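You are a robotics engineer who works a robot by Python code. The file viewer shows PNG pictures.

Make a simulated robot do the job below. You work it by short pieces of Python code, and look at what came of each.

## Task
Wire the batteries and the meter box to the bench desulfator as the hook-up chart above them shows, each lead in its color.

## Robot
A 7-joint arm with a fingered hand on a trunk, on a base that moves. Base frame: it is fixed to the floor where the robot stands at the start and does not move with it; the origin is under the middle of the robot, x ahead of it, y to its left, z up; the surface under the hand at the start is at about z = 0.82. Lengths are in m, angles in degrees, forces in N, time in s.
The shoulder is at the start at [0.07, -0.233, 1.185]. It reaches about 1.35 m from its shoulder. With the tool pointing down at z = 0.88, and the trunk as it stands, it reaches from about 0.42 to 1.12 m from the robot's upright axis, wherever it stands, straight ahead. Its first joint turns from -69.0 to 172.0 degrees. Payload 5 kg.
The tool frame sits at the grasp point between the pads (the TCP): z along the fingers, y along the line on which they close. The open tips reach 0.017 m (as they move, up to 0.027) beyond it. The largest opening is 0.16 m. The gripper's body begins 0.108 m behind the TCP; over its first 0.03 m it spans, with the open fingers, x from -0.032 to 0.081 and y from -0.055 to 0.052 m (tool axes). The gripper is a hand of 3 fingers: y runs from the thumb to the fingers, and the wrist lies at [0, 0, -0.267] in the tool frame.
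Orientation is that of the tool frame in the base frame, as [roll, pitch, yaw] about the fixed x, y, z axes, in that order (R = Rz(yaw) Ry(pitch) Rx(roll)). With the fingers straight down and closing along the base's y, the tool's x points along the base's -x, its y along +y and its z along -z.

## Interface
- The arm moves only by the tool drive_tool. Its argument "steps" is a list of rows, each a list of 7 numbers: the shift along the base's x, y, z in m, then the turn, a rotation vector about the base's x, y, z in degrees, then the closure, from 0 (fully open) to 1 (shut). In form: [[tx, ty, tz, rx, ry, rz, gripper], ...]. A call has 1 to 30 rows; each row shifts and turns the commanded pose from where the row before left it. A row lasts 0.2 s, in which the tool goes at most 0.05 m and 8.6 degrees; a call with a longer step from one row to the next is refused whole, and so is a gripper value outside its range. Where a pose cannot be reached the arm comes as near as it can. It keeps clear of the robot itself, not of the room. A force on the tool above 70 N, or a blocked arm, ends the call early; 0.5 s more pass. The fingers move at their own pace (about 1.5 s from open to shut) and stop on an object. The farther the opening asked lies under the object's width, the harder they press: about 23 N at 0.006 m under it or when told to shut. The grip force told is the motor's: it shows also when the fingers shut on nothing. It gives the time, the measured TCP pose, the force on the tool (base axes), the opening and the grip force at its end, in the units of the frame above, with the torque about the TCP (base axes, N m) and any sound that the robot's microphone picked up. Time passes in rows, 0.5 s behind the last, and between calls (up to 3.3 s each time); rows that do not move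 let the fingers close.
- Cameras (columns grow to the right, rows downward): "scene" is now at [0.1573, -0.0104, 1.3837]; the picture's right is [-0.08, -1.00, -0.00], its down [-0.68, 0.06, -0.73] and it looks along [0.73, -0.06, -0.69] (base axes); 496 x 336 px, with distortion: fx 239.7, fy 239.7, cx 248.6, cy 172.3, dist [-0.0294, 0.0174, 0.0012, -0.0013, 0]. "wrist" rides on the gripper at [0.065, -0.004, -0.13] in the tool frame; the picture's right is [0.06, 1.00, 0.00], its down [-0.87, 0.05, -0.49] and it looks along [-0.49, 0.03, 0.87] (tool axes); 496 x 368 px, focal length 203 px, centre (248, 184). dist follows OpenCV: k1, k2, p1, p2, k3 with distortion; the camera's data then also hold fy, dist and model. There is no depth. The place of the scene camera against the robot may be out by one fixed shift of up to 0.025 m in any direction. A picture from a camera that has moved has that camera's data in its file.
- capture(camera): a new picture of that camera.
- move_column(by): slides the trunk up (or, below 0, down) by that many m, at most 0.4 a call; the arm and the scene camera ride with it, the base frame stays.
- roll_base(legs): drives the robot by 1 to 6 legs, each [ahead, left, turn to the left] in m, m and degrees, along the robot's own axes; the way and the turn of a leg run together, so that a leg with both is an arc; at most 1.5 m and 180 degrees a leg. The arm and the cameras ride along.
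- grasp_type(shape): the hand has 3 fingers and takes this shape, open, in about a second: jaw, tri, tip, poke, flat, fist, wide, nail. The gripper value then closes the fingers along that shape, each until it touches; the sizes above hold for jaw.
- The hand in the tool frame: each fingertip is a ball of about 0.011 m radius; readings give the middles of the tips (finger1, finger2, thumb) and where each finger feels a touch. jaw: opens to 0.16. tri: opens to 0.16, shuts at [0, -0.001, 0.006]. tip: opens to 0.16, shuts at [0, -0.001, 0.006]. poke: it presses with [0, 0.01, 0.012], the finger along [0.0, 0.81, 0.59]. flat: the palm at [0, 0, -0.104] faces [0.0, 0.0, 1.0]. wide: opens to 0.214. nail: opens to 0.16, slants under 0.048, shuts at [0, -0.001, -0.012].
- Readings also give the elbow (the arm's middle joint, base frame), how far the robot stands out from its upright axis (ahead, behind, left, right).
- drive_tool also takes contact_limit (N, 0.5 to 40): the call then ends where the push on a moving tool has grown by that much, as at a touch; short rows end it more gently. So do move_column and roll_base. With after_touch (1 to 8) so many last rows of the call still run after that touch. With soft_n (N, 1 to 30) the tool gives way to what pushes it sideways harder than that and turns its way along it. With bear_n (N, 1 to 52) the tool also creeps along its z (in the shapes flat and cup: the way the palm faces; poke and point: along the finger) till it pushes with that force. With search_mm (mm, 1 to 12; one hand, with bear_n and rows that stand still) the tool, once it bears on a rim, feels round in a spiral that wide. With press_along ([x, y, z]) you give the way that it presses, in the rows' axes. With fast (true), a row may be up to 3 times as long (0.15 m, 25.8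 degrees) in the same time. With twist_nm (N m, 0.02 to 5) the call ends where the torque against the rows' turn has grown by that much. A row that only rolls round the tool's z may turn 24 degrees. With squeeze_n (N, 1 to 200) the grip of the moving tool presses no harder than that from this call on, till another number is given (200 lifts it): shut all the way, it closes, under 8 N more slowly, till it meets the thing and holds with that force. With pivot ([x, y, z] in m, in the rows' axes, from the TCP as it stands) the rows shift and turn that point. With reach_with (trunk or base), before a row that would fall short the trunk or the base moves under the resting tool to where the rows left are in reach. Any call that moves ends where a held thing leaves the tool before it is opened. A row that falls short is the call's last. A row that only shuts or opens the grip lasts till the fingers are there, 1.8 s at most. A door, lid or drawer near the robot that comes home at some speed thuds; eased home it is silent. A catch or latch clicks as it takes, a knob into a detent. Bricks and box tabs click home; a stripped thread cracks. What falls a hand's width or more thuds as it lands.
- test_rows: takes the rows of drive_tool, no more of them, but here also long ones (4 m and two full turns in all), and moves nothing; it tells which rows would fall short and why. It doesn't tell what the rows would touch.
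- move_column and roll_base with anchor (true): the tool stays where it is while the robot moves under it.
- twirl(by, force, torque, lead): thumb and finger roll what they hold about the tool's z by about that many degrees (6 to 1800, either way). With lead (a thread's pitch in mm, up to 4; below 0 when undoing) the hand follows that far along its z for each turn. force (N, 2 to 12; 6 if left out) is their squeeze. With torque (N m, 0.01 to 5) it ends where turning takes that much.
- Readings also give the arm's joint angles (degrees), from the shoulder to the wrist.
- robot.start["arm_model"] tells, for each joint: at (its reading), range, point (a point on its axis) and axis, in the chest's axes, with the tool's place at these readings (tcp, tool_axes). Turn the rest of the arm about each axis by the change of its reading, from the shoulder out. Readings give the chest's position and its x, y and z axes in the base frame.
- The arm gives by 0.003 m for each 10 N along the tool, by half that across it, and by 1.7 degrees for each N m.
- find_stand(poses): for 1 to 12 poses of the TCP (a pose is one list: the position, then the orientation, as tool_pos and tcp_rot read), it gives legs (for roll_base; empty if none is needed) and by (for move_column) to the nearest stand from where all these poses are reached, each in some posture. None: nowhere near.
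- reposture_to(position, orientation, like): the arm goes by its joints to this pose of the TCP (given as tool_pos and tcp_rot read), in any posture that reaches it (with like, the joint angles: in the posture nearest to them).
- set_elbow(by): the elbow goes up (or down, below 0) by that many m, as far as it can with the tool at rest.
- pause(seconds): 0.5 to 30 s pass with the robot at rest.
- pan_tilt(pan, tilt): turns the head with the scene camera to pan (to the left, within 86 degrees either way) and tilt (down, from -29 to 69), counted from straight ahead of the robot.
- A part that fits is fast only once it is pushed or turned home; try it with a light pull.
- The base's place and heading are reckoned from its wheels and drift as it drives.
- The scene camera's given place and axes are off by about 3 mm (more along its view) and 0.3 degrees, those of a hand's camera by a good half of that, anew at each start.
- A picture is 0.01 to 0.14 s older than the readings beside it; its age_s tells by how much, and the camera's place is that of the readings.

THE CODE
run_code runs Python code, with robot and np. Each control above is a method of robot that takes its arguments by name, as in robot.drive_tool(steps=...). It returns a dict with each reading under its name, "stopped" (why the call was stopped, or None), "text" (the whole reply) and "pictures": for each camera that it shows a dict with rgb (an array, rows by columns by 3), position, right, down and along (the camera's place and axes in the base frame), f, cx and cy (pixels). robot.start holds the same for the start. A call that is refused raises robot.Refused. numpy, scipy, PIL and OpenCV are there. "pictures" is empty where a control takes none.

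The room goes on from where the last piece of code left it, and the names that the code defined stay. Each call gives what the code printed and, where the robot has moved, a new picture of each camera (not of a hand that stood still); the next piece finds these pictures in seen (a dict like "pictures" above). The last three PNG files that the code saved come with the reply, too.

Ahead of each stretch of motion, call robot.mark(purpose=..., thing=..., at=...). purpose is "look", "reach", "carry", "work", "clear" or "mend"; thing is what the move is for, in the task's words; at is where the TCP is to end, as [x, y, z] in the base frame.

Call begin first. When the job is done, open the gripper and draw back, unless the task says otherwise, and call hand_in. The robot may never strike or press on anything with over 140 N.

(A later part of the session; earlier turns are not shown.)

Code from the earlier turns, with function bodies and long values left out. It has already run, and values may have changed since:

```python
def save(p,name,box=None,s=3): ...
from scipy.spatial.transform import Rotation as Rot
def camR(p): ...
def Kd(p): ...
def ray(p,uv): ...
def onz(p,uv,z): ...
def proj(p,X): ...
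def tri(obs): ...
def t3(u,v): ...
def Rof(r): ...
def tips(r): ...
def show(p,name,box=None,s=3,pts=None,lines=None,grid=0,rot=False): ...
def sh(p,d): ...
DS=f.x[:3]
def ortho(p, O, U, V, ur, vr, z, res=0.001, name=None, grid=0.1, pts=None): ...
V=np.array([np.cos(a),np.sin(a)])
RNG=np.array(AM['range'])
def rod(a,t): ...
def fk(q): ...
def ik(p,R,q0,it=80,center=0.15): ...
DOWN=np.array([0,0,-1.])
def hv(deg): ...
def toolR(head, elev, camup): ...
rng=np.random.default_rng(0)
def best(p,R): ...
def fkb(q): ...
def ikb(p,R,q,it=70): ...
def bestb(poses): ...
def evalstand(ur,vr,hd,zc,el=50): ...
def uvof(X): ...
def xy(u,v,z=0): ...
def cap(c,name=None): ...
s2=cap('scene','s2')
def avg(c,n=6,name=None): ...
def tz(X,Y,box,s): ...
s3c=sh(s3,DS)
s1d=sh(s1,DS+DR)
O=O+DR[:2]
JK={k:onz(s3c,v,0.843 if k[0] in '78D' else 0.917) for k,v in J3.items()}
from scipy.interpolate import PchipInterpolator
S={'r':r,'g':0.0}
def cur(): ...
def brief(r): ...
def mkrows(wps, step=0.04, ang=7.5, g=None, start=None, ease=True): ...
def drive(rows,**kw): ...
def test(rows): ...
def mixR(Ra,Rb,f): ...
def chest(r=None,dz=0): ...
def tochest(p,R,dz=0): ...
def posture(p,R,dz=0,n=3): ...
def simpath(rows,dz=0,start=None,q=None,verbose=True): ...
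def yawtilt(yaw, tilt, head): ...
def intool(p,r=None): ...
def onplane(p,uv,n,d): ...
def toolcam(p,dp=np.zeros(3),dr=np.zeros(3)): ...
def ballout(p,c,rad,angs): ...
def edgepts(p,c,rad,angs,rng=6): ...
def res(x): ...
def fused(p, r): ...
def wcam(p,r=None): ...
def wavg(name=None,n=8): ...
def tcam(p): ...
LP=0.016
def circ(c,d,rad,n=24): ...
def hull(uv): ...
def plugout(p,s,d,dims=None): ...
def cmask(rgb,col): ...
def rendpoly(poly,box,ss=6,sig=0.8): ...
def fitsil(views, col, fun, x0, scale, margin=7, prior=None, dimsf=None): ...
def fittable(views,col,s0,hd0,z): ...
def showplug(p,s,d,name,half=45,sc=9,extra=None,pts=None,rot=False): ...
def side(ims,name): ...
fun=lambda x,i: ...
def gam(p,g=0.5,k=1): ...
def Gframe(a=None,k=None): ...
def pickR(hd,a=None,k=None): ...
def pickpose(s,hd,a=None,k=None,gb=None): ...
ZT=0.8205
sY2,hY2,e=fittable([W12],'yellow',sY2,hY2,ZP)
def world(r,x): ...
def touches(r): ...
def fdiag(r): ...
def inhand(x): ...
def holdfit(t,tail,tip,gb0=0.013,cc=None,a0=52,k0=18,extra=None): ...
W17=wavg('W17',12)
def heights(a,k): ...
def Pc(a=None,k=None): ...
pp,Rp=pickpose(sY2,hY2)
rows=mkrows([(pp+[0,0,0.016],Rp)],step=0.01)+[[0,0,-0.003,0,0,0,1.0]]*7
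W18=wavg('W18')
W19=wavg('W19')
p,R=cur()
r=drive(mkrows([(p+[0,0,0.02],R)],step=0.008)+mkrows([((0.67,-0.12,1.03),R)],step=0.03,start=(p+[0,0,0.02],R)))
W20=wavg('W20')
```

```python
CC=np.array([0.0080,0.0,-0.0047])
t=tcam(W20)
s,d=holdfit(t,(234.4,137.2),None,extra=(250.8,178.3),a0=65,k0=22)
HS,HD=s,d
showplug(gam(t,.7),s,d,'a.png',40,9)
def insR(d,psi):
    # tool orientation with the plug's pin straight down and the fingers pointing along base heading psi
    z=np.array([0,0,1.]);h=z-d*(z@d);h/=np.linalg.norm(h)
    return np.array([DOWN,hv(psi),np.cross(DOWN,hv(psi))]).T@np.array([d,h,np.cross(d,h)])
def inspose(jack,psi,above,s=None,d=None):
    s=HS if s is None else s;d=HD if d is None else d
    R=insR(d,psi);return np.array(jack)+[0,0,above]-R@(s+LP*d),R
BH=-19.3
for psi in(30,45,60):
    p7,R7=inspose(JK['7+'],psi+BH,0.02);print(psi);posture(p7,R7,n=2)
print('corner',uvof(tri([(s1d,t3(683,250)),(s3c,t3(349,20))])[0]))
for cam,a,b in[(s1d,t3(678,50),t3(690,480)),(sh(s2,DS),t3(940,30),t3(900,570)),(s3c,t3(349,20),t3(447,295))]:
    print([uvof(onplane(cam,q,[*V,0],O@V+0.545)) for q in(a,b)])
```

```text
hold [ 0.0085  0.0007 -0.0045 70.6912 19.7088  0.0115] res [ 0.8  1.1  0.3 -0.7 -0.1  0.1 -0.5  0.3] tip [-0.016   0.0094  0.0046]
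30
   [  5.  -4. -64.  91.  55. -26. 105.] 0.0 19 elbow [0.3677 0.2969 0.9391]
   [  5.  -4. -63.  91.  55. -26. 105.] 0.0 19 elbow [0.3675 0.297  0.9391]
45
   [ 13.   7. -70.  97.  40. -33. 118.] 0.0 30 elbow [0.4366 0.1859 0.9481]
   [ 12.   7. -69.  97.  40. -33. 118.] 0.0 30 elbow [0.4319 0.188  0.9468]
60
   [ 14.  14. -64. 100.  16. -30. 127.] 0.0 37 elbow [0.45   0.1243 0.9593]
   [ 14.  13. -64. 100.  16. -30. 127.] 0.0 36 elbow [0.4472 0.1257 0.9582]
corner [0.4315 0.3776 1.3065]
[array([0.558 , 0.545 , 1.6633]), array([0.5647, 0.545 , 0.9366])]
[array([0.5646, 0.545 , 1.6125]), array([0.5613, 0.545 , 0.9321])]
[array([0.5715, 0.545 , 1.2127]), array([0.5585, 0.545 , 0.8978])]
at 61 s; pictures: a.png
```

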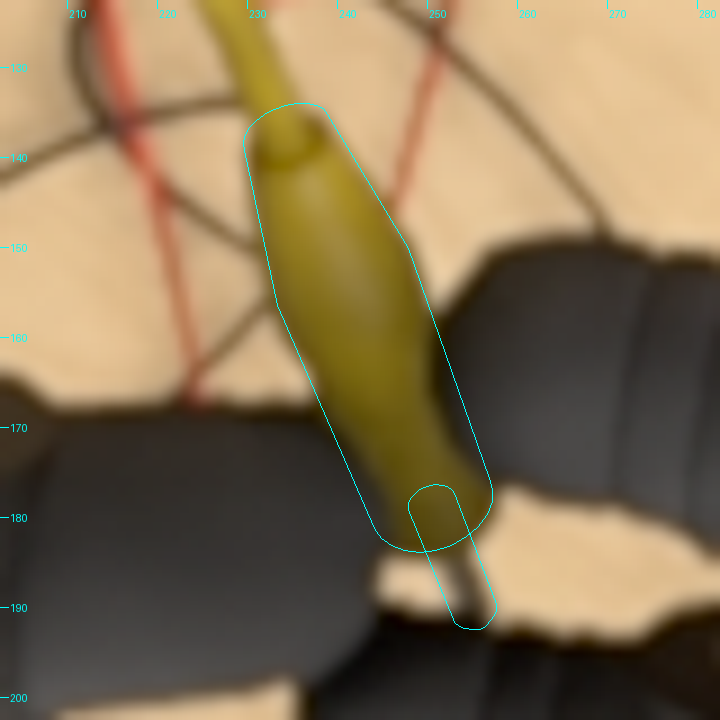

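```python
def herR(h,e,ro): return toolR(h,e,True)@rod([0,0,1],np.radians(ro))
def toher(R):
    z=R[:,2];h=np.degrees(np.arctan2(z[1],z[0]));e=np.degrees(np.arcsin(-z[2]));M=toolR(h,e,True).T@R
    return np.array([h,e,np.degrees(np.arctan2(M[1,0],M[0,0]))])
def herpath(ps,hers,g=None,step=0.04,ang=7.5,n=40):
    # smooth path through positions with (heading, elevation, roll) given at each; first entry is the start
    ps=np.array(ps,float);hers=np.array(hers,float)
    d=[max(np.linalg.norm(ps[i+1]-ps[i])/step,np.abs(hers[i+1]-hers[i]).max()/ang,1e-3) for i in range(len(ps)-1)]
    t=np.r_[0,np.cumsum(d)];tt=np.linspace(0,t[-1],n)
    pp=PchipInterpolator(t,ps)(tt);hh=PchipInterpolator(t,hers)(tt)
    gs=np.interp(tt,t,g) if g is not None else np.full(n,S['g'])
    return mkrows([(pp[i],herR(*hh[i]),gs[i]) for i in range(1,n)],step,ang,start=(pp[0],herR(*hh[0])))
p,R=cur();h0=toher(R);print(h0)
p7,R7=inspose(JK['7+'],40+BH,0.0);h7=toher(R7);print(p7,uvof(p7),h7)
h0[2]%=360
ps=[p,xy(-0.15,0.19,1.10),xy(0.15,0.2,1.09),p7+xy(-0.06,0.02,0.07)-xy(0,0,0)]
hs=[h0,(50,52,140),(35,35,60),h7]
rows=herpath(ps,hs);print(simpath(rows,verbose=False));test(rows)
```

```text
[  59.5211   62.4858 -149.2813]
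[0.8951 0.7391 0.8617] [0.4962 0.0705 0.8617] [20.7    19.3088 19.7088]
(array([  86.7515,   -9.3416, -147.    ,  107.7902,    9.6928,  -88.0593, -114.3526]), (np.float64(0.21186679438692924), np.float64(0.0)))
28 would fall short: row 25, 26, 27 (row 25: joint 3, 7 at its end (1 is at the shoulder); short by 0.03 m and 3.0 degrees; another posture of the arm reaches the last pose; with reach_with the robot looks for a place from which the rows are in reach)
fingertips at the last pose, as now bent (base frame): [[0.891, 0.656, 0.945], [0.874, 0.67, 0.922], [0.878, 0.68, 0.94]]
at 61 s; pictures: scene, wrist
```

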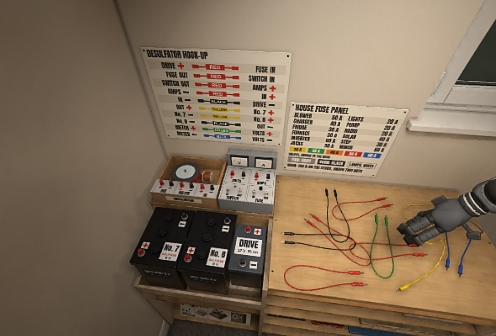

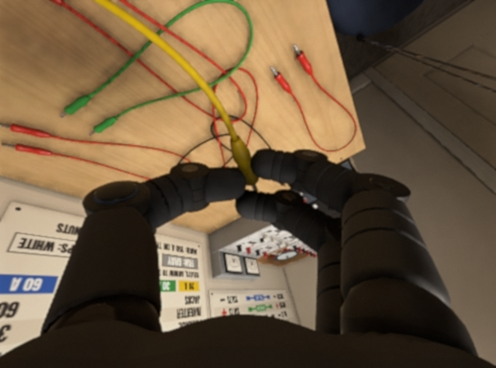

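```python
def manifold(p,R,dz=0,n=300):
    pc,Rc=tochest(p,R,dz);q=rng.uniform(RNG[:,0],RNG[:,1],(n,7))
    for k in range(60):
        pp,RR,pts,axs=fkb(q)
        e=np.c_[pc-pp,0.3*Rot.from_matrix(Rc@RR.transpose(0,2,1)).as_rotvec()]
        J=np.concatenate([np.cross(axs,pp[:,None]-pts),0.3*axs],2).transpose(0,2,1)
        dq=(J.transpose(0,2,1)@np.linalg.solve(J@J.transpose(0,2,1)+3e-4*np.eye(6),e[...,None]))[...,0]
        dq*=np.minimum(1,0.4/np.abs(dq).max(1))[:,None];q=q+np.degrees(dq)
        q[:,6]=(q[:,6]+180)%360-180;q[:,:6]=np.clip(q[:,:6],RNG[:6,0],RNG[:6,1])
    ok=np.linalg.norm(e,axis=1)<1e-3;c,C=chest(None,dz)
    return q[ok],pts[ok,3]@C.T+c
def showman(p,R,dz=0,k=6):
    q,el=manifold(p,R,dz)
    if len(q)==0:print('  none');return
    o=np.argsort(q[:,0])
    for i in o[np.unique(np.searchsorted(q[o,0],np.linspace(q[:,0].min(),q[:,0].max(),k)).clip(0,len(q)-1))]:print('   ',np.round(q[i]),'elbow',np.round(uvof(el[i]),2))
for dz in(0,-0.2):
  for psi in(40,65):
    for el in(19,30,45):
        R7=herR(psi+BH,el,20);print(dz,psi,el);showman(p7,R7,dz,4)
```

```text
0 40 19
    [-17. -23. -26.  96.   9. -16.  81.] elbow [-0.01 -0.51  1.  ]
    [ 15.   6. -75.  93.  50. -33. 120.] elbow [-0.16 -0.17  0.95]
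    [  48.    4. -120.   90.   71.  -58.  149.] elbow [-0.06  0.07  1.1 ]
    [  79.  -15. -145.   95.  -21.  -85.  -89.] elbow [0.14 0.11 1.36]
0 40 30
    [-14. -23. -30.  98.  21. -30.  78.] elbow [ 0.   -0.49  0.99]
    [ 20.   6. -77.  96.  49. -50. 122.] elbow [-0.14 -0.12  0.97]
    [  53.    7. -116.   96.   48.  -69.  166.] elbow [-0.08  0.1   1.14]
    [  86.  -23. -146.   96.  -50.  -67.  -55.] elbow [0.2  0.08 1.43]
0 40 45
    [ -7. -23. -36.  97.  42. -48.  70.] elbow [ 0.03 -0.43  0.99]
    [ 27.   7. -77.  98.  33. -71. 137.] elbow [-0.13 -0.06  1.  ]
    [  60.    6. -104.   98.  -36.  -70. -124.] elbow [-0.05  0.14  1.21]
    [  93.  -23. -144.   97.  -41.  -47.  -60.] elbow [0.21 0.08 1.5 ]
0 65 19
    [-13. -23.  -9.  97. -30. -31.  86.] elbow [-0.   -0.47  0.98]
    [ 16.  16. -65.  98.  10. -25. 132.] elbow [-0.24 -0.12  0.97]
    [  45.   19. -104.   97.   32.  -32.  158.] elbow [-0.2   0.08  1.1 ]
    [  73.    1. -147.   95.   51.  -49. -171.] elbow [-0.01  0.17  1.3 ]
0 65 30
    [-11. -23. -14. 100. -20. -45.  84.] elbow [ 0.01 -0.46  0.98]
    [ 20.  15. -65. 100.   2. -40. 138.] elbow [-0.23 -0.09  0.98]
    [  51.   19. -105.  100.   16.  -43.  170.] elbow [-0.19  0.12  1.14]
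    [  82.   -2. -147.  100.   27.  -53. -147.] elbow [0.03 0.18 1.38]
0 65 45
    [ -7. -23. -21. 101.   2. -63.  74.] elbow [ 0.02 -0.43  0.98]
    [ 26.  13. -63. 100. -20. -56. 157.] elbow [-0.19 -0.04  1.  ]
    [  62.   14. -105.  100.  -18.  -48. -158.] elbow [-0.13  0.17  1.22]
    [  93.  -10. -147.  101.   -4.  -43. -112.] elbow [0.11 0.16 1.49]
-0.2 40 19
    [-14. -23. -39. 113.  28. -34.  72.] elbow [ 0.01 -0.49  0.79]
    [ 20.   2. -74. 111.  63. -49.  98.] elbow [-0.11 -0.13  0.77]
    [  71.   -1. -106.  109.  -84.  -93.  -68.] elbow [0.03 0.16 1.11]
    [  87.  -12. -146.  109.   84.  -93.  170.] elbow [0.12 0.14 1.24]
-0.2 40 30
    [ -6. -23. -44. 113.  49. -47.  63.] elbow [ 0.03 -0.42  0.79]
    [ 33.   2. -82. 110.  79. -69.  94.] elbow [-0.07 -0.04  0.82]
    [  87.   -7. -115.  110.  -81.  -70.  -55.] elbow [0.09 0.16 1.25]
    [ 106.  -23. -134.  111.  -66.  -57.  -38.] elbow [0.2  0.06 1.41]
-0.2 40 45
    [  25.   -9.  -42.  108.  -84.  -98. -144.] elbow [ 0.01 -0.12  0.81]
    [ 78.  -0. -98. 108. -84. -58. -74.] elbow [0.03 0.18 1.17]
    [  88.   -3. -108.  109.  -75.  -52.  -69.] elbow [0.06 0.18 1.26]
    [ 117.  -23. -135.  111.  -45.  -36.  -50.] elbow [0.19 0.03 1.5 ]
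-0.2 65 19
    [-10. -23. -19. 115. -27. -51.  97.] elbow [ 0.01 -0.45  0.78]
    [ 26.  18. -65. 116.   5. -46. 141.] elbow [-0.23 -0.04  0.81]
    [  62.   21. -106.  115.   25.  -50.  168.] elbow [-0.19  0.18  1.03]
    [  95.   -1. -147.  114.   43.  -60. -157.] elbow [0.03 0.2  1.32]
-0.2 65 30
    [ -6. -23. -23. 116. -15. -66.  92.] elbow [ 0.03 -0.42  0.78]
    [ 34.  17. -65. 116. -16. -58. 162.] elbow [-0.21  0.02  0.85]
    [  71.   19. -105.  116.   -6.  -56. -161.] elbow [-0.16  0.21  1.11]
    [ 109.   -9. -147.  116.    9.  -56. -114.] elbow [0.09 0.14 1.45]
-0.2 65 45
    [  5. -16. -34. 114.   7. -84.  89.] elbow [ 0.01 -0.3   0.77]
    [  44.    9.  -60.  111.  -69.  -62. -151.] elbow [-0.11  0.08  0.9 ]
    [  83.   12. -105.  113.  -43.  -46. -123.] elbow [-0.08  0.23  1.22]
    [ 120.  -18. -147.  114.   -6.  -37.  -90.] elbow [0.15 0.06 1.53]
at 61 s; pictures: none, as the robot has not moved
```

```python
def bestneg(p,R,dz=0):
    q,el=manifold(p,R,dz,150)
    if len(q)==0:return -99,-99
    m=np.minimum(q-RNG[:,0],RNG[:,1]-q).min(1)
    a=(q[:,6]<0)&(el[:,2]>1.1);b=(q[:,6]>0)
    return (m[a].max() if a.any() else -99),(m[b].max() if b.any() else -99)
for dz in(0,-0.15):
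  for n in('7+','8+','D-','7-','8-','D+','OUT+','IN-','V+','A-'):
    print(dz,n.ljust(5),' | '.join(' '.join('%3d/%3d'%bestneg(JK[n]+[0,0,.02],herR(psi+BH,el,22),dz) for psi in(0,25,50,75)) for el in(20,28,42)))
```

```text
0 7+      4/  0  16/ 18  -3/ 36   2/ 37 |   7/  0  21/ 17  11/ 34   7/ 34 |  11/  3  28/ 23  32/ 32  18/ 28
0 8+    -99/ 11  11/ 29 -99/ 32 -99/ 35 |   1/  9  18/ 28 -99/ 30  -6/ 32 |   8/  5  27/ 20  15/ 27   7/ 31
0 D-    -99/ 24   1/ 24 -99/ 24 -99/ 29 |   0/ 22   9/ 21 -99/ 21 -99/ 26 |  11/ 16  14/ 18 -99/ 17 -99/ 22
0 7-     15/ 11   5/ 33   3/ 38   4/ 37 |  19/ 11  21/ 33  13/ 38   8/ 35 |  23/ 15  42/ 35  25/ 33  15/ 30
0 8-     12/ 22 -99/ 38  -5/ 37  -1/ 37 |  18/ 20   0/ 35   2/ 35   0/ 34 |  24/ 15  32/ 33  17/ 31   6/ 23
0 D+      9/ 26   0/ 31 -99/ 32 -99/ 37 |  15/ 25 -99/ 29  -6/ 30  -6/ 30 |  24/ 18  19/ 25   9/ 28   0/ 22
0 OUT+   21/ 16  26/ 28  20/ 31  15/ 33 |  23/ 17  31/ 26  25/ 30  17/ 31 |  23/ 18  32/ 24  34/ 25  19/ 26
0 IN-    20/ 18   7/ 42   8/ 36   7/ 33 |  24/ 16  22/ 40  11/ 34   8/ 29 |  26/ 23  42/ 36  24/ 26  11/ 18
0 V+     29/ 27  16/ 40  12/ 34  10/ 33 |  38/ 26  23/ 38  16/ 35  11/ 29 |  37/ 36  41/ 34  24/ 29  12/ 21
0 A-     14/ 37   9/ 40   8/ 36   7/ 29 |  34/ 39  17/ 38  10/ 31   6/ 25 |  42/ 41  29/ 31  17/ 19   6/ 20
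-0.15 7+    -99/-99  14/ 13   5/ 33   6/ 33 | -99/-99  14/  9  24/ 31  14/ 29 | -99/-99   0/ 14  31/ 30  30/ 12
-0.15 8+    -99/  6   7/ 21   2/ 18 -99/ 21 | -99/  0  13/ 18 -99/ 16  -1/ 19 | -99/-99   0/  3  15/ 15  17/  0
-0.15 D-    -99/ 13   1/  7 -99/  7 -99/ 14 | -99/ 11   5/  5 -99/  5 -99/ 11 |   0/  1   2/  3   2/  1  -1/ -3
-0.15 7-      8/  7  25/ 28   6/ 33   7/ 31 |   3/  3  35/ 25  18/ 33  11/ 25 |   8/  5  24/ 32  34/ 22  21/  8
-0.15 8-      7/ 16  12/ 23  -5/ 24  -1/ 25 |  11/ 11   7/ 22   5/ 22   2/ 18 |   6/  5  22/ 22  22/  3  12/  2
-0.15 D+      4/ 21  12/ 16 -99/ 18 -99/ 22 |   9/ 15   5/ 14  -4/ 17  -4/ 17 |   2/  2  13/ 13  15/  0   4/  2
-0.15 OUT+   18/ 14  34/ 31  25/ 29  18/ 28 |   3/ 18  35/ 28  32/ 27  22/ 24 |   9/ 17  26/ 24  39/ 18  26/ 13
-0.15 IN-    14/ 11  19/ 31   9/ 29   9/ 21 |   4/  7  30/ 31  20/ 25  12/ 14 |  13/ 12  30/ 31  33/ -3  19/  2
-0.15 V+     25/ 20  23/ 35  15/ 29  12/ 22 |   9/ 21  35/ 35  20/ 24  13/ 16 |  14/ 21  39/ 28  31/  2  14/  7
-0.15 A-     32/ 29  13/ 29   6/ 20   6/ 20 |  31/ 29  24/ 29  13/ 14   7/ 16 |  18/ 26  31/ 14  22/  9   7/  8
at 61 s; pictures: none, as the robot has not moved
```

```python
def bo(u,v,z): return xy(u,v,z)-xy(0,0,0)
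p7,R7=inspose(JK['7+'],28+BH,0.0);h7=toher(R7)
ps=[p,xy(-0.15,0.19,1.10),xy(0.15,0.2,1.08),xy(0.33,0.16,1.0),p7+bo(-0.05,0.02,0.07)]
for hs in([h0,(40,55,150),(15,48,80),(9,35,35),h7],[h0,(35,55,160),(10,45,100),(5,30,50),h7]):
    rows=herpath(ps,hs);print(simpath(rows,verbose=False));test(rows)
    test(rows+mkrows([(p7-[0,0,.016],R7)],start=(ps[-1],R7)))
```

```text
(array([  83.5557,  -23.    , -147.    ,   94.4513,  -84.    ,  -61.7083,    6.0802]), (np.float64(0.2230097861341896), np.float64(0.0)))
25 would fall short: row 23, 24, 25 (row 23: joint 2, 3, 5 at its end (1 is at the shoulder); short by 0.02 m and 3.0 degrees; another posture of the arm reaches the last pose; with reach_with the robot looks for a place from which the rows are in reach)
fingertips at the last pose, as now bent (base frame): [[0.891, 0.666, 0.945], [0.877, 0.683, 0.922], [0.883, 0.692, 0.94]]
29 would fall short: row 23, 24, 25 (row 23: joint 2, 3, 5 at its end (1 is at the shoulder); short by 0.02 m and 3.0 degrees; another posture of the arm reaches the last pose; with reach_with the robot looks for a place from which the rows are in reach)
fingertips at the last pose, as now bent (base frame): [[0.889, 0.72, 0.859], [0.875, 0.737, 0.836], [0.881, 0.746, 0.854]]
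(array([  83.5561,  -23.    , -147.    ,   94.4515,  -84.    ,  -61.7079,    6.0801]), (np.float64(0.22300943637033072), np.float64(0.0)))
27 would fall short: row 23, 24, 25, 26, 27 (row 23: joint 2, 3, 5 at its end (1 is at the shoulder); short by 0.01 m and 3.0 degrees; another posture of the arm reaches the last pose; with reach_with the robot looks for a place from which the rows are in reach)
fingertips at the last pose, as now bent (base frame): [[0.891, 0.666, 0.945], [0.878, 0.683, 0.922], [0.883, 0.692, 0.94]]
16 would fall short: row 12, 13, 14, 15, 16 (row 12: joint 2, 3, 5 at its end (1 is at the shoulder); short by 0.053 m and 12.0 degrees; another posture of the arm reaches the last pose; with reach_with the robot looks for a place from which the rows are in reach)
fingertips at the last pose, as now bent (base frame): [[0.889, 0.72, 0.859], [0.875, 0.737, 0.836], [0.881, 0.746, 0.854]]
at 61 s; pictures: scene, wrist
```

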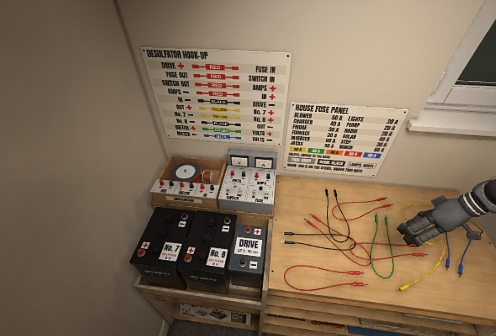

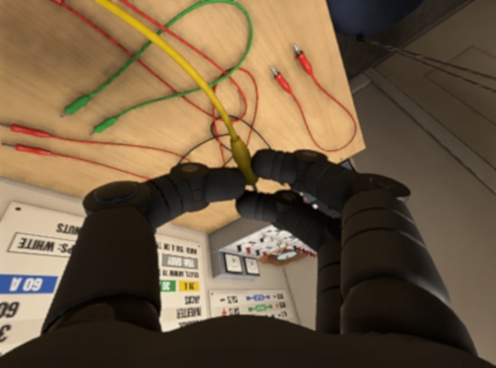

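```python
for psi in(28,38):
    p7,R7=inspose(JK['7+'],psi+BH,0.0);print(psi);showman(p7,R7,0,12)
simpath(herpath(ps,[h0,(40,55,150),(15,48,80),(9,35,35),h7]))
```

```text
28
    [-15. -23. -34.  91.  28.  -8.  84.] elbow [ 0.   -0.5   0.99]
    [ -6. -13. -48.  90.  43. -15.  95.] elbow [-0.05 -0.4   0.95]
    [  0.  -8. -57.  89.  51. -20. 102.] elbow [-0.08 -0.33  0.94]
    [  8.  -3. -68.  88.  60. -27. 109.] elbow [-0.09 -0.25  0.94]
    [ 17.  -1. -80.  86.  68. -35. 116.] elbow [-0.09 -0.18  0.96]
    [ 24.   1. -90.  85.  74. -42. 121.] elbow [-0.08 -0.11  0.98]
    [  32.    0. -101.   84.   80.  -51.  127.] elbow [-0.06 -0.06  1.01]
    [  62.  -12. -120.   83.  -84.  -96.  -50.] elbow [0.1  0.07 1.22]
    [  63.  -11. -121.   85.  -77.  -95.  -56.] elbow [0.1  0.08 1.23]
    [  70.  -10. -140.   91.   26.  -93. -139.] elbow [0.09 0.12 1.28]
38
    [-17. -23. -27.  95.  13. -15.  81.] elbow [-0.   -0.51  1.  ]
    [ -8. -11. -42.  94.  27. -19.  94.] elbow [-0.08 -0.41  0.95]
    [  3.  -1. -59.  93.  42. -25. 107.] elbow [-0.13 -0.29  0.93]
    [  9.   2. -67.  93.  47. -29. 113.] elbow [-0.14 -0.23  0.94]
    [ 18.   6. -79.  92.  55. -35. 121.] elbow [-0.14 -0.15  0.96]
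    [ 26.   7. -90.  91.  61. -41. 128.] elbow [-0.13 -0.08  0.99]
    [  35.    7. -102.   90.   66.  -48.  135.] elbow [-0.11 -0.02  1.03]
    [  44.    5. -114.   89.   72.  -56.  143.] elbow [-0.07  0.04  1.08]
    [  56.   -1. -132.   89.   76.  -69.  157.] elbow [-0.    0.09  1.16]
    [  60.   -4. -138.   89.   76.  -74.  163.] elbow [0.03 0.1  1.19]
    [  77.  -19. -141.   91.  -59.  -84.  -55.] elbow [0.17 0.09 1.35]
    [  77.  -13. -143.   95.  -16.  -86.  -97.] elbow [0.12 0.12 1.35]
   [  79.  104. -100.  122.  -50.   10.  -15.] 0.0 22
   [ 77. 103. -97. 125. -48.   8. -18.] 0.0 19
   [ 76. 101. -95. 127. -47.   5. -20.] 0.0 17
   [ 75.  99. -93. 130. -46.   2. -23.] 0.0 14
   [ 74.  96. -91. 132. -45.  -2. -26.] 0.0 12
   [ 74.  93. -90. 134. -44.  -7. -29.] 0.0 10
   [ 73.  89. -89. 136. -44. -13. -32.] 0.0 8
   [ 72.  85. -88. 137. -44. -19. -35.] 0.0 7
   [ 72.  79. -88. 138. -45. -25. -37.] 0.0 6
   [ 73.  74. -88. 138. -48. -32. -38.] 0.0 6
   [ 74.  67. -89. 138. -51. -38. -38.] 0.0 6
   [ 76.  61. -91. 137. -55. -44. -37.] 0.0 7
   [ 79.  54. -95. 136. -59. -48. -36.] 0.0 8
   [  82.   46. -100.  134.  -63.  -52.  -34.] 0.0 10
   [  86.   39. -106.  133.  -65.  -55.  -33.] 0.0 11
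   [  89.   33. -111.  131.  -66.  -57.  -33.] 0.0 13
   [  91.   26. -116.  129.  -67.  -60.  -32.] 0.0 15
   [  92.   19. -120.  126.  -69.  -62.  -32.] 0.0 15
   [  93.   12. -123.  123.  -72.  -64.  -30.] 0.0 12
   [  92.    5. -127.  119.  -76.  -66.  -27.] 0.0 8
   [  92.   -4. -131.  115.  -81.  -66.  -22.] 0.0 3
   [  93.  -15. -138.  110.  -84.  -64.  -12.] 0.001 0
   [  92.  -23. -146.  105.  -84.  -61.   -4.] 0.06 0
   [  87.  -23. -147.   99.  -84.  -61.    3.] 0.17 0
   [  84.  -23. -147.   94.  -84.  -62.    6.] 0.223 0
at 61 s; pictures: none, as the robot has not moved
```

```python
def heights(a,k):
    d,n,w=Gframe(a,k)
    th=max(0.0115,np.array([0.0066,0.0088,0.0115])@w,np.array([0,-0.023,-0.0062])@w+0.013)
    f=max(0.0105,np.array([0.005,-0.0075,0.0098])@w)
    camz=th-(np.array([0.084,-0.018,-0.118])-np.array([0,-0.011,-0.0123]))@w
    pip=th-(np.array([0,-0.06,-0.058])-np.array([0,-0.011,-0.0123]))@w-0.016
    return np.round([th,f,np.array([0.0145,0.0226,0.0015])@w-(th-f),camz,pip],4)
for a in(35,38,42):
    for k in(18,22,26,30):print(a,k,heights(a,k))
spot=xy(-0.09,0.128,ZT)
Rt=pickR(50+BH,38,24);pt=spot+[0,0,0.008]-Rt@CC
rows=mkrows([(xy(-0.18,0.13,0.96),mixR(R,Rt,.7)),(pt+[0,0,0.03],Rt)]);test(rows+mkrows([(pt,Rt)],start=(pt+[0,0,.03],Rt)))
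s8=avg('scene',4,'s8')
show(sh(s8,DS),'a.png',(260,190,460,320),6,pts=[spot,pt+Rt@[0,-0.035,-0.02],pt+Rt@[0.07,0,-0.13]*[1,1,0]+[0,0,-0.005]])
```

```text
35 18 [0.0153 0.0114 0.0026 0.0087 0.0131]
35 22 [0.0165 0.0117 0.0002 0.0112 0.0117]
35 26 [ 0.0177  0.012  -0.0023  0.014   0.0103]
35 30 [ 0.0189  0.0122 -0.0047  0.017   0.009 ]
38 18 [0.0148 0.0116 0.0031 0.0152 0.015 ]
38 22 [0.016  0.0119 0.0008 0.0176 0.0136]
38 26 [ 0.0171  0.0122 -0.0016  0.0203  0.0123]
38 30 [ 0.0182  0.0124 -0.0039  0.0232  0.0111]
42 18 [0.0141 0.0118 0.0037 0.0239 0.0175]
42 22 [0.0153 0.0121 0.0015 0.0262 0.0162]
42 26 [ 0.0163  0.0123 -0.0007  0.0287  0.015 ]
42 30 [ 0.0174  0.0126 -0.0029  0.0315  0.0138]
11 every row is in reach
fingertips at the last pose, as now bent (base frame): [[0.741, 0.174, 0.832], [0.762, 0.163, 0.852], [0.756, 0.151, 0.836]]
noise 0.6026996178055495
at 61 s; pictures: scene, wrist, a.png
```

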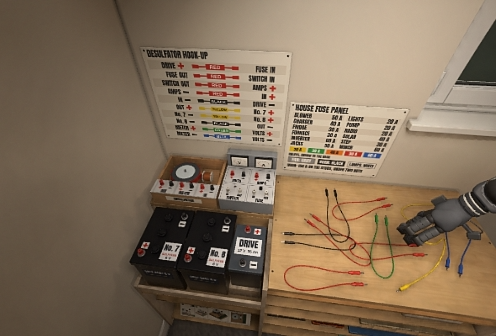

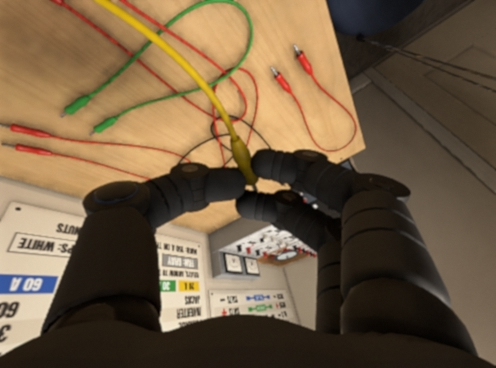

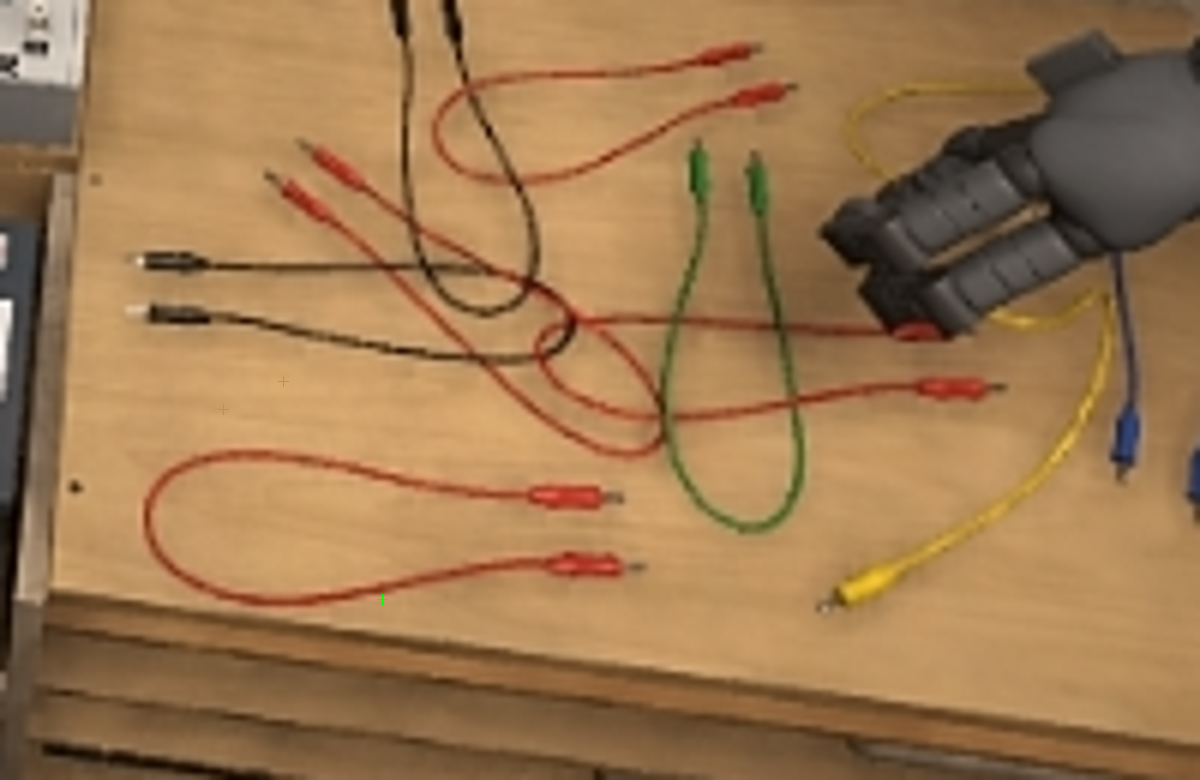

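```python
spot=xy(-0.09,0.135,ZT)
Rt=pickR(50+BH,38,23);pt=spot+[0,0,0.008]-Rt@CC
robot.mark(purpose="work", thing="yellow lead: tip the plug up in the pinch", at=list(map(float,pt)))
rows=mkrows([(xy(-0.2,0.18,0.98),mixR(R,Rt,.6)),(pt+[0,0,0.028],Rt)],step=0.035)
drive(rows)
rows=mkrows([(pt+[0,0,0.022],Rt)],step=0.01)+[[0,0,-0.003,0,0,0,1.0]]*9
r=drive(rows,contact_limit=7);fdiag(r);print(pt)
W21=wavg('W21')
showplug(gam(tcam(W21),.7),HS,HD,'a.png',45,9)
```

```text
pos [0.7683, 0.1633, 0.8604] rot [153.3, 46.7, 176.3] F [-0.4, -0.5, -0.1] M [-0.02, 0.0, 0.02] open 0.0001 gf 9.1 q [56.6, 72.4, -124.7, 124.0, 29.3, -23.9, -10.8] STOP: None
    fingertips: [[0.0139, 0.0115, -0.0109], [-0.0152, 0.0021, -0.0149], [-0.0005, -0.0111, -0.0123]]
    touch: [[0.0099, 0.0053, -0.0029], -, [0.0042, -0.0035, -0.0065]]
    joints allow a turn about the tool's z of: [180.0, -160.0]
pos [0.771, 0.1665, 0.8334] rot [153.3, 46.4, 175.8] F [0.1, 0.2, 2.4] M [-0.03, 0.09, 0.03] open 0.0001 gf 12.1 q [51.4, 70.6, -120.5, 121.4, 29.8, -23.8, -10.9] STOP: stopped in row 10: the force on the tool changed by as much as was asked; the commanded pose now lies on the row's line, as far along as the tool got
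    fingertips: [[0.0139, 0.0115, -0.0109], [-0.0148, 0.0021, -0.0141], [-0.0008, -0.0108, -0.0121]]
    touch: [[0.0115, 0.005, -0.0035], -, [0.0036, -0.0038, -0.0046]]
    joints allow a turn about the tool's z of: [180.0, -160.0]
    stopped in row 10: the force on the tool changed by as much as was asked; the commanded pose now lies on the row's line, as far along as the tool got
    f1 z 0.8336 ('touch rel', array([ 0.0084, -0.0031, -0.0048]), 'z 0.8288')
    f2 z 0.8535 
    th z 0.8381 ('touch rel', array([ 0.0002,  0.0096, -0.0056]), 'z 0.8324')
[0.7708 0.166  0.8314]
at 66 s; pictures: scene, wrist, a.png
```

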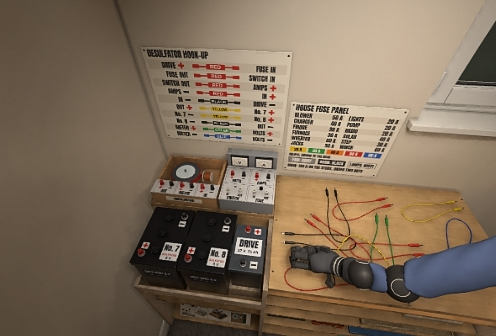

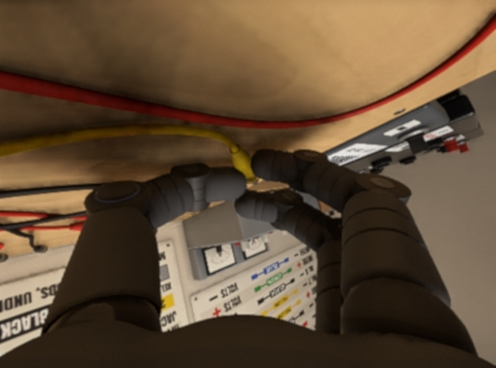

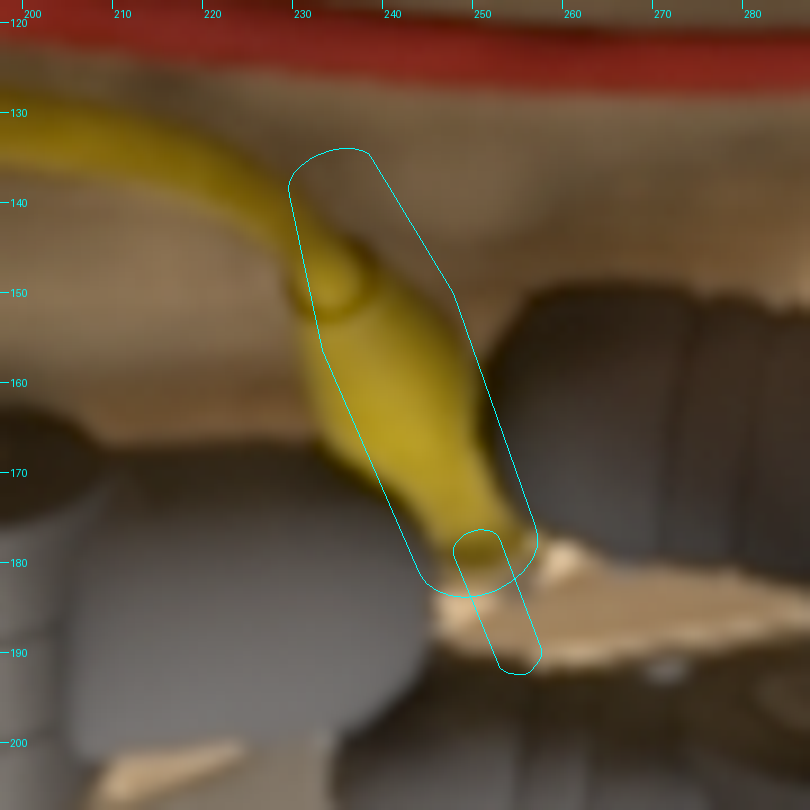

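```python
p,R=cur()
robot.mark(purpose="carry", thing="yellow lead to No. 7 +", at=list(map(float,xy(-0.05,0.18,0.98))))
r=drive(mkrows([(p+[0,0,0.03],R),(xy(-0.05,0.18,0.98),R)],step=0.035));fdiag(r)
W22=wavg('W22',12)
show(gam(tcam(W22),.7),'a.png',(210,125,285,200),12,grid=5)
```

```text
pos [0.8156, 0.1867, 0.9785] rot [153.4, 46.4, 175.8] F [-0.6, 0.3, -0.6] M [0.03, 0.0, 0.0] open 0.0001 gf 9.1 q [63.3, 77.6, -114.0, 133.2, 10.8, -31.2, -1.3] STOP: None
    fingertips: [[0.0148, 0.0111, -0.012], [-0.0151, 0.0041, -0.0152], [0.0, -0.0114, -0.0116]]
    touch: [[0.0097, 0.0052, -0.0038], -, [0.0055, -0.0051, -0.0043]]
    joints allow a turn about the tool's z of: [170.0, -170.0]
    f1 z 0.9786 ('touch rel', array([ 0.0106, -0.0024, -0.0032]), 'z 0.9754')
    f2 z 1.0001 
    th z 0.9821 ('touch rel', array([-0.0005,  0.009 , -0.0065]), 'z 0.9756')
at 68 s; pictures: scene, wrist, a.png
```

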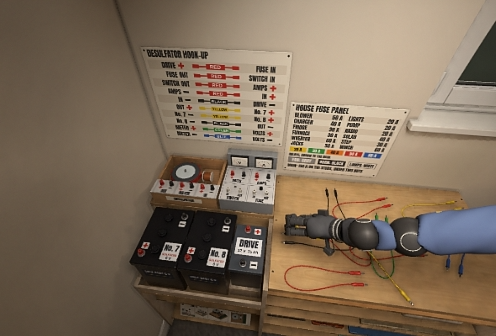

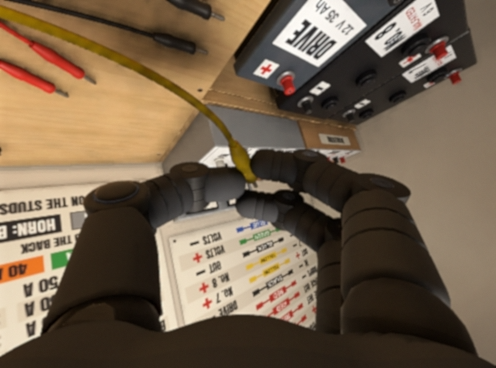

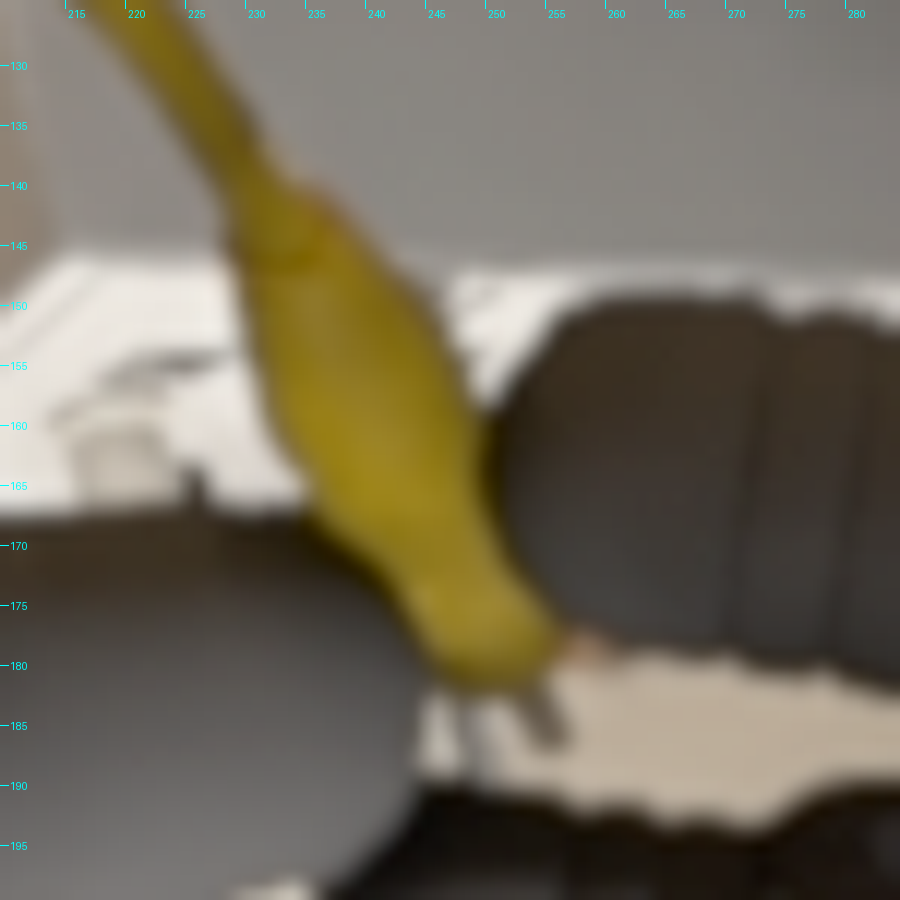

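```python
CC=np.array([0.0077,0.0,-0.0043])
HS,HD=holdfit(tcam(W22),(232.4,143.2),(255.3,185.3),gb0=0.012)
p,R=cur();h0=toher(R);h0[2]%=360;print(h0)
for psi in(35,45,55):
    p7,R7=inspose(JK['7+'],psi+BH,0.0);h7=toher(R7);print(h7)
    ps=[p,xy(0.08,0.2,1.06),xy(0.27,0.19,1.04),p7+bo(-0.05,0.02,0.07)]
    hs=[h0,(h7[0],45,150),(h7[0],42,75),h7]
    rows=herpath(ps,hs);r2=rows+mkrows([(p7-[0,0,.016],R7)],start=(ps[-1],R7));print(simpath(r2,verbose=False));test(r2)
```

```text
hold [ 0.008   0.0003 -0.0042 60.9716 22.6283  0.0113] res [ 0.5  0.6  0.2 -0.3 -0.1  0.1 -0.2  0.2] tip [-0.0141  0.0095  0.0091]
[ 30.4637  38.0702 203.0932]
[15.7    29.0284 22.6283]
(array([  72.3123,   -6.5237, -130.0791,   94.6615,  -28.0645,  -80.1771,  -94.7896]), (np.float64(5.330063468607111e-12), np.float64(6.402631390644331)))
29 every row is in reach
fingertips at the last pose, as now bent (base frame): [[0.895, 0.722, 0.861], [0.877, 0.736, 0.84], [0.885, 0.748, 0.856]]
[25.7    29.0284 22.6283]
(array([  72.6212,   -1.6927, -137.3316,   97.3833,   19.3096,  -72.2981, -140.0011]), (np.float64(3.0050956454107017e-14), np.float64(7.569465705274922)))
29 every row is in reach
fingertips at the last pose, as now bent (base frame): [[0.897, 0.722, 0.861], [0.877, 0.733, 0.84], [0.883, 0.746, 0.856]]
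[35.7    29.0284 22.6283]
(array([  70.9942,    3.3443, -136.4563,   98.0574,   29.342 ,  -60.2495, -156.875 ]), (np.float64(7.282029822081082e-16), np.float64(9.29784607388541)))
30 every row is in reach
fingertips at the last pose, as now bent (base frame): [[0.9, 0.722, 0.86], [0.878, 0.73, 0.84], [0.882, 0.744, 0.856]]
at 68 s; pictures: scene, wrist
```

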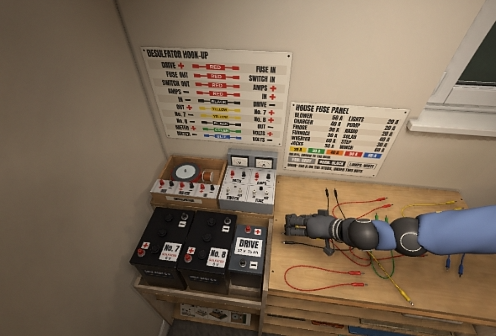

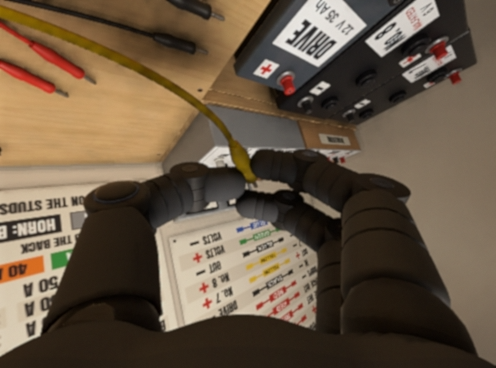

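```python
p7,R7=inspose(JK['7+'],42+BH,0.0);h7=toher(R7)
pm=xy(0.27,0.23,1.10);hm=(h7[0],44,70)
robot.mark(purpose="carry", thing="yellow lead to No. 7 +", at=list(map(float,pm)))
rows=herpath([p,xy(0.06,0.26,1.08),pm],[h0,(h7[0],45,150),hm],step=0.035)
test(rows)
drive(rows)
W23=wavg('W23',12);s9=avg('scene',4,'s9')
show(sh(s9,DS),'a.png',(130,140,430,320),5)
show(W23,'b.png',s=2.5)
```

```text
19 every row is in reach
fingertips at the last pose, as now bent (base frame): [[0.968, 0.453, 1.105], [0.953, 0.48, 1.104], [0.971, 0.478, 1.117]]
pos [0.9738, 0.4741, 1.1001] rot [-135.9, -14.5, -53.2] F [-0.7, 1.2, 0.1] M [0.0, 0.03, 0.0] open 0.0001 gf 9.3 q [94.4, 31.4, -112.5, 125.2, -48.1, -50.3, -53.3] STOP: None
    fingertips: [[0.0152, 0.0118, -0.0113], [-0.015, 0.0027, -0.0143], [-0.0009, -0.0112, -0.0122]]
    touch: [[0.0106, 0.0049, -0.0035], -, [0.0041, -0.0039, -0.0036]]
    joints allow a turn about the tool's z of: [240.0, -130.0]
noise 0.6742625132139124
at 73 s; pictures: scene, wrist, a.png, b.png
```

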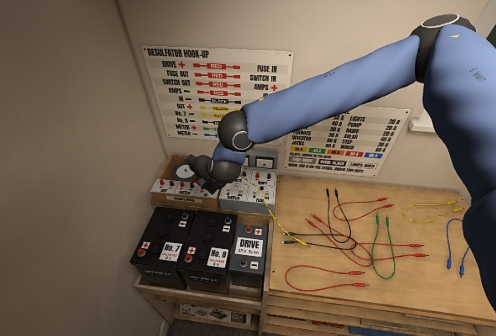

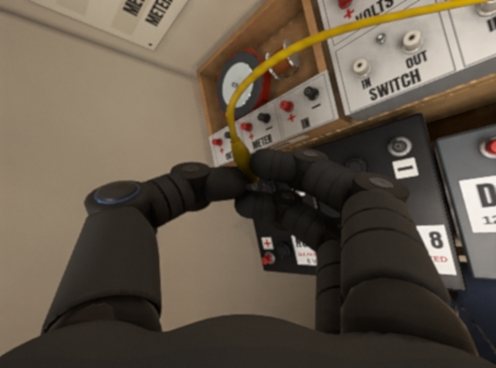

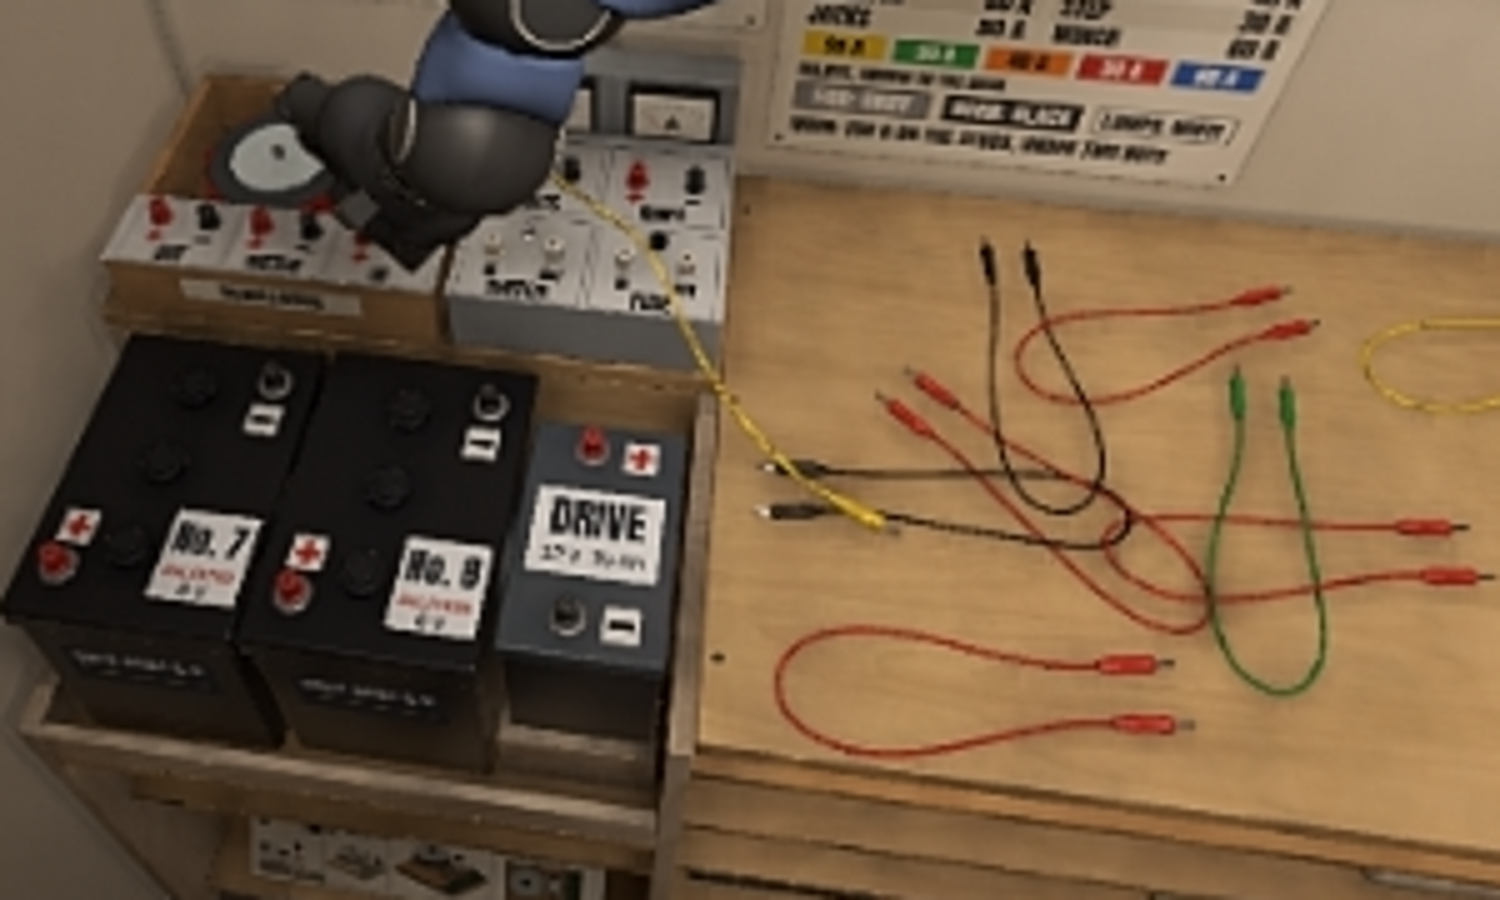

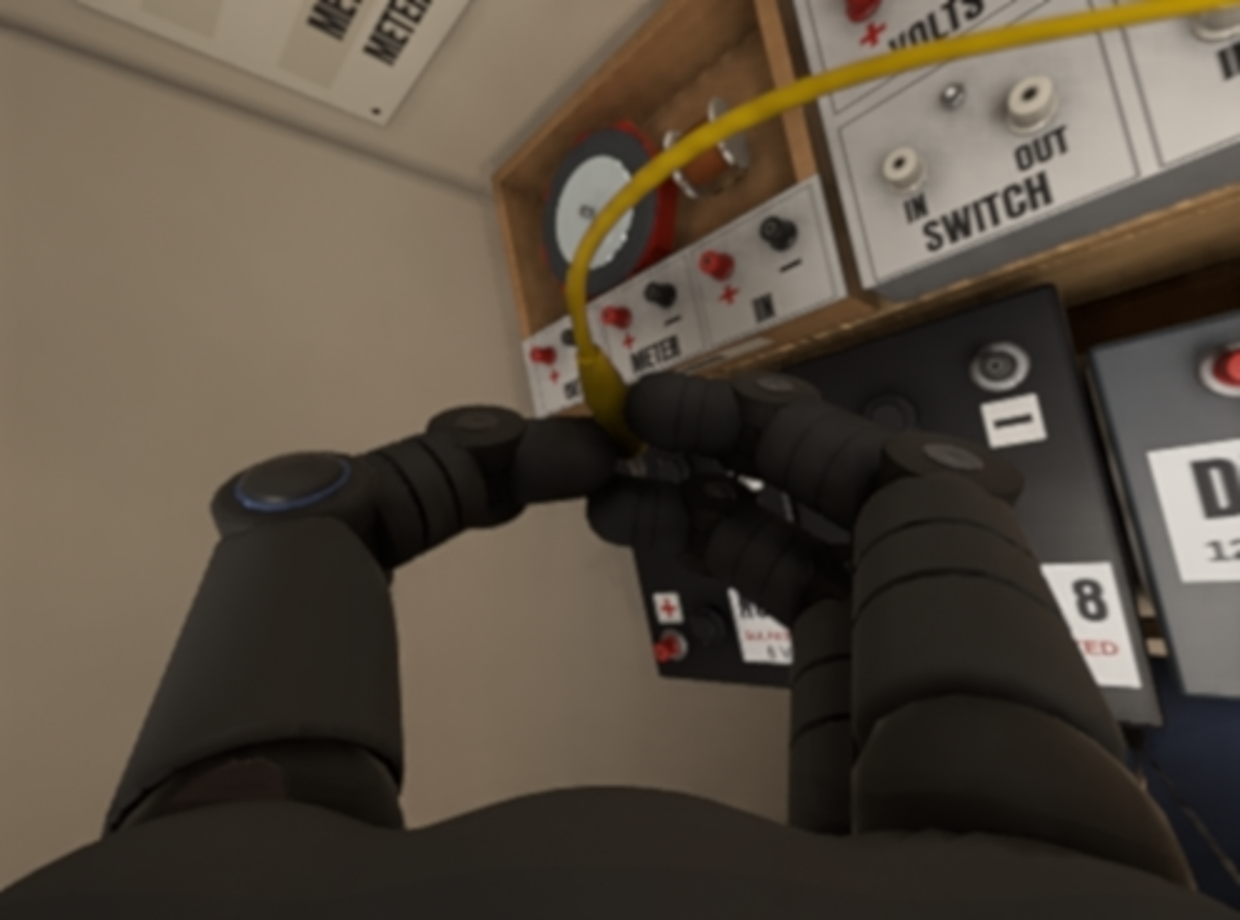

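```python
p,R=cur();h0=toher(R)
pl=p7+bo(-0.035,-0.01,0.06)
robot.mark(purpose="carry", thing="yellow lead to No. 7 +", at=list(map(float,pl)))
rows=herpath([p,xy(0.32,0.14,1.17),xy(0.40,0.09,1.15),xy(0.43,0.07,1.02),pl],[h0,(h7[0],46,55),(h7[0],44,40),(h7[0],35,28),h7],step=0.03)
test(rows)
```

```text
17 every row is in reach
fingertips at the last pose, as now bent (base frame): [[0.873, 0.691, 0.936], [0.852, 0.704, 0.916], [0.86, 0.715, 0.932]]
at 73 s; pictures: scene, wrist
```

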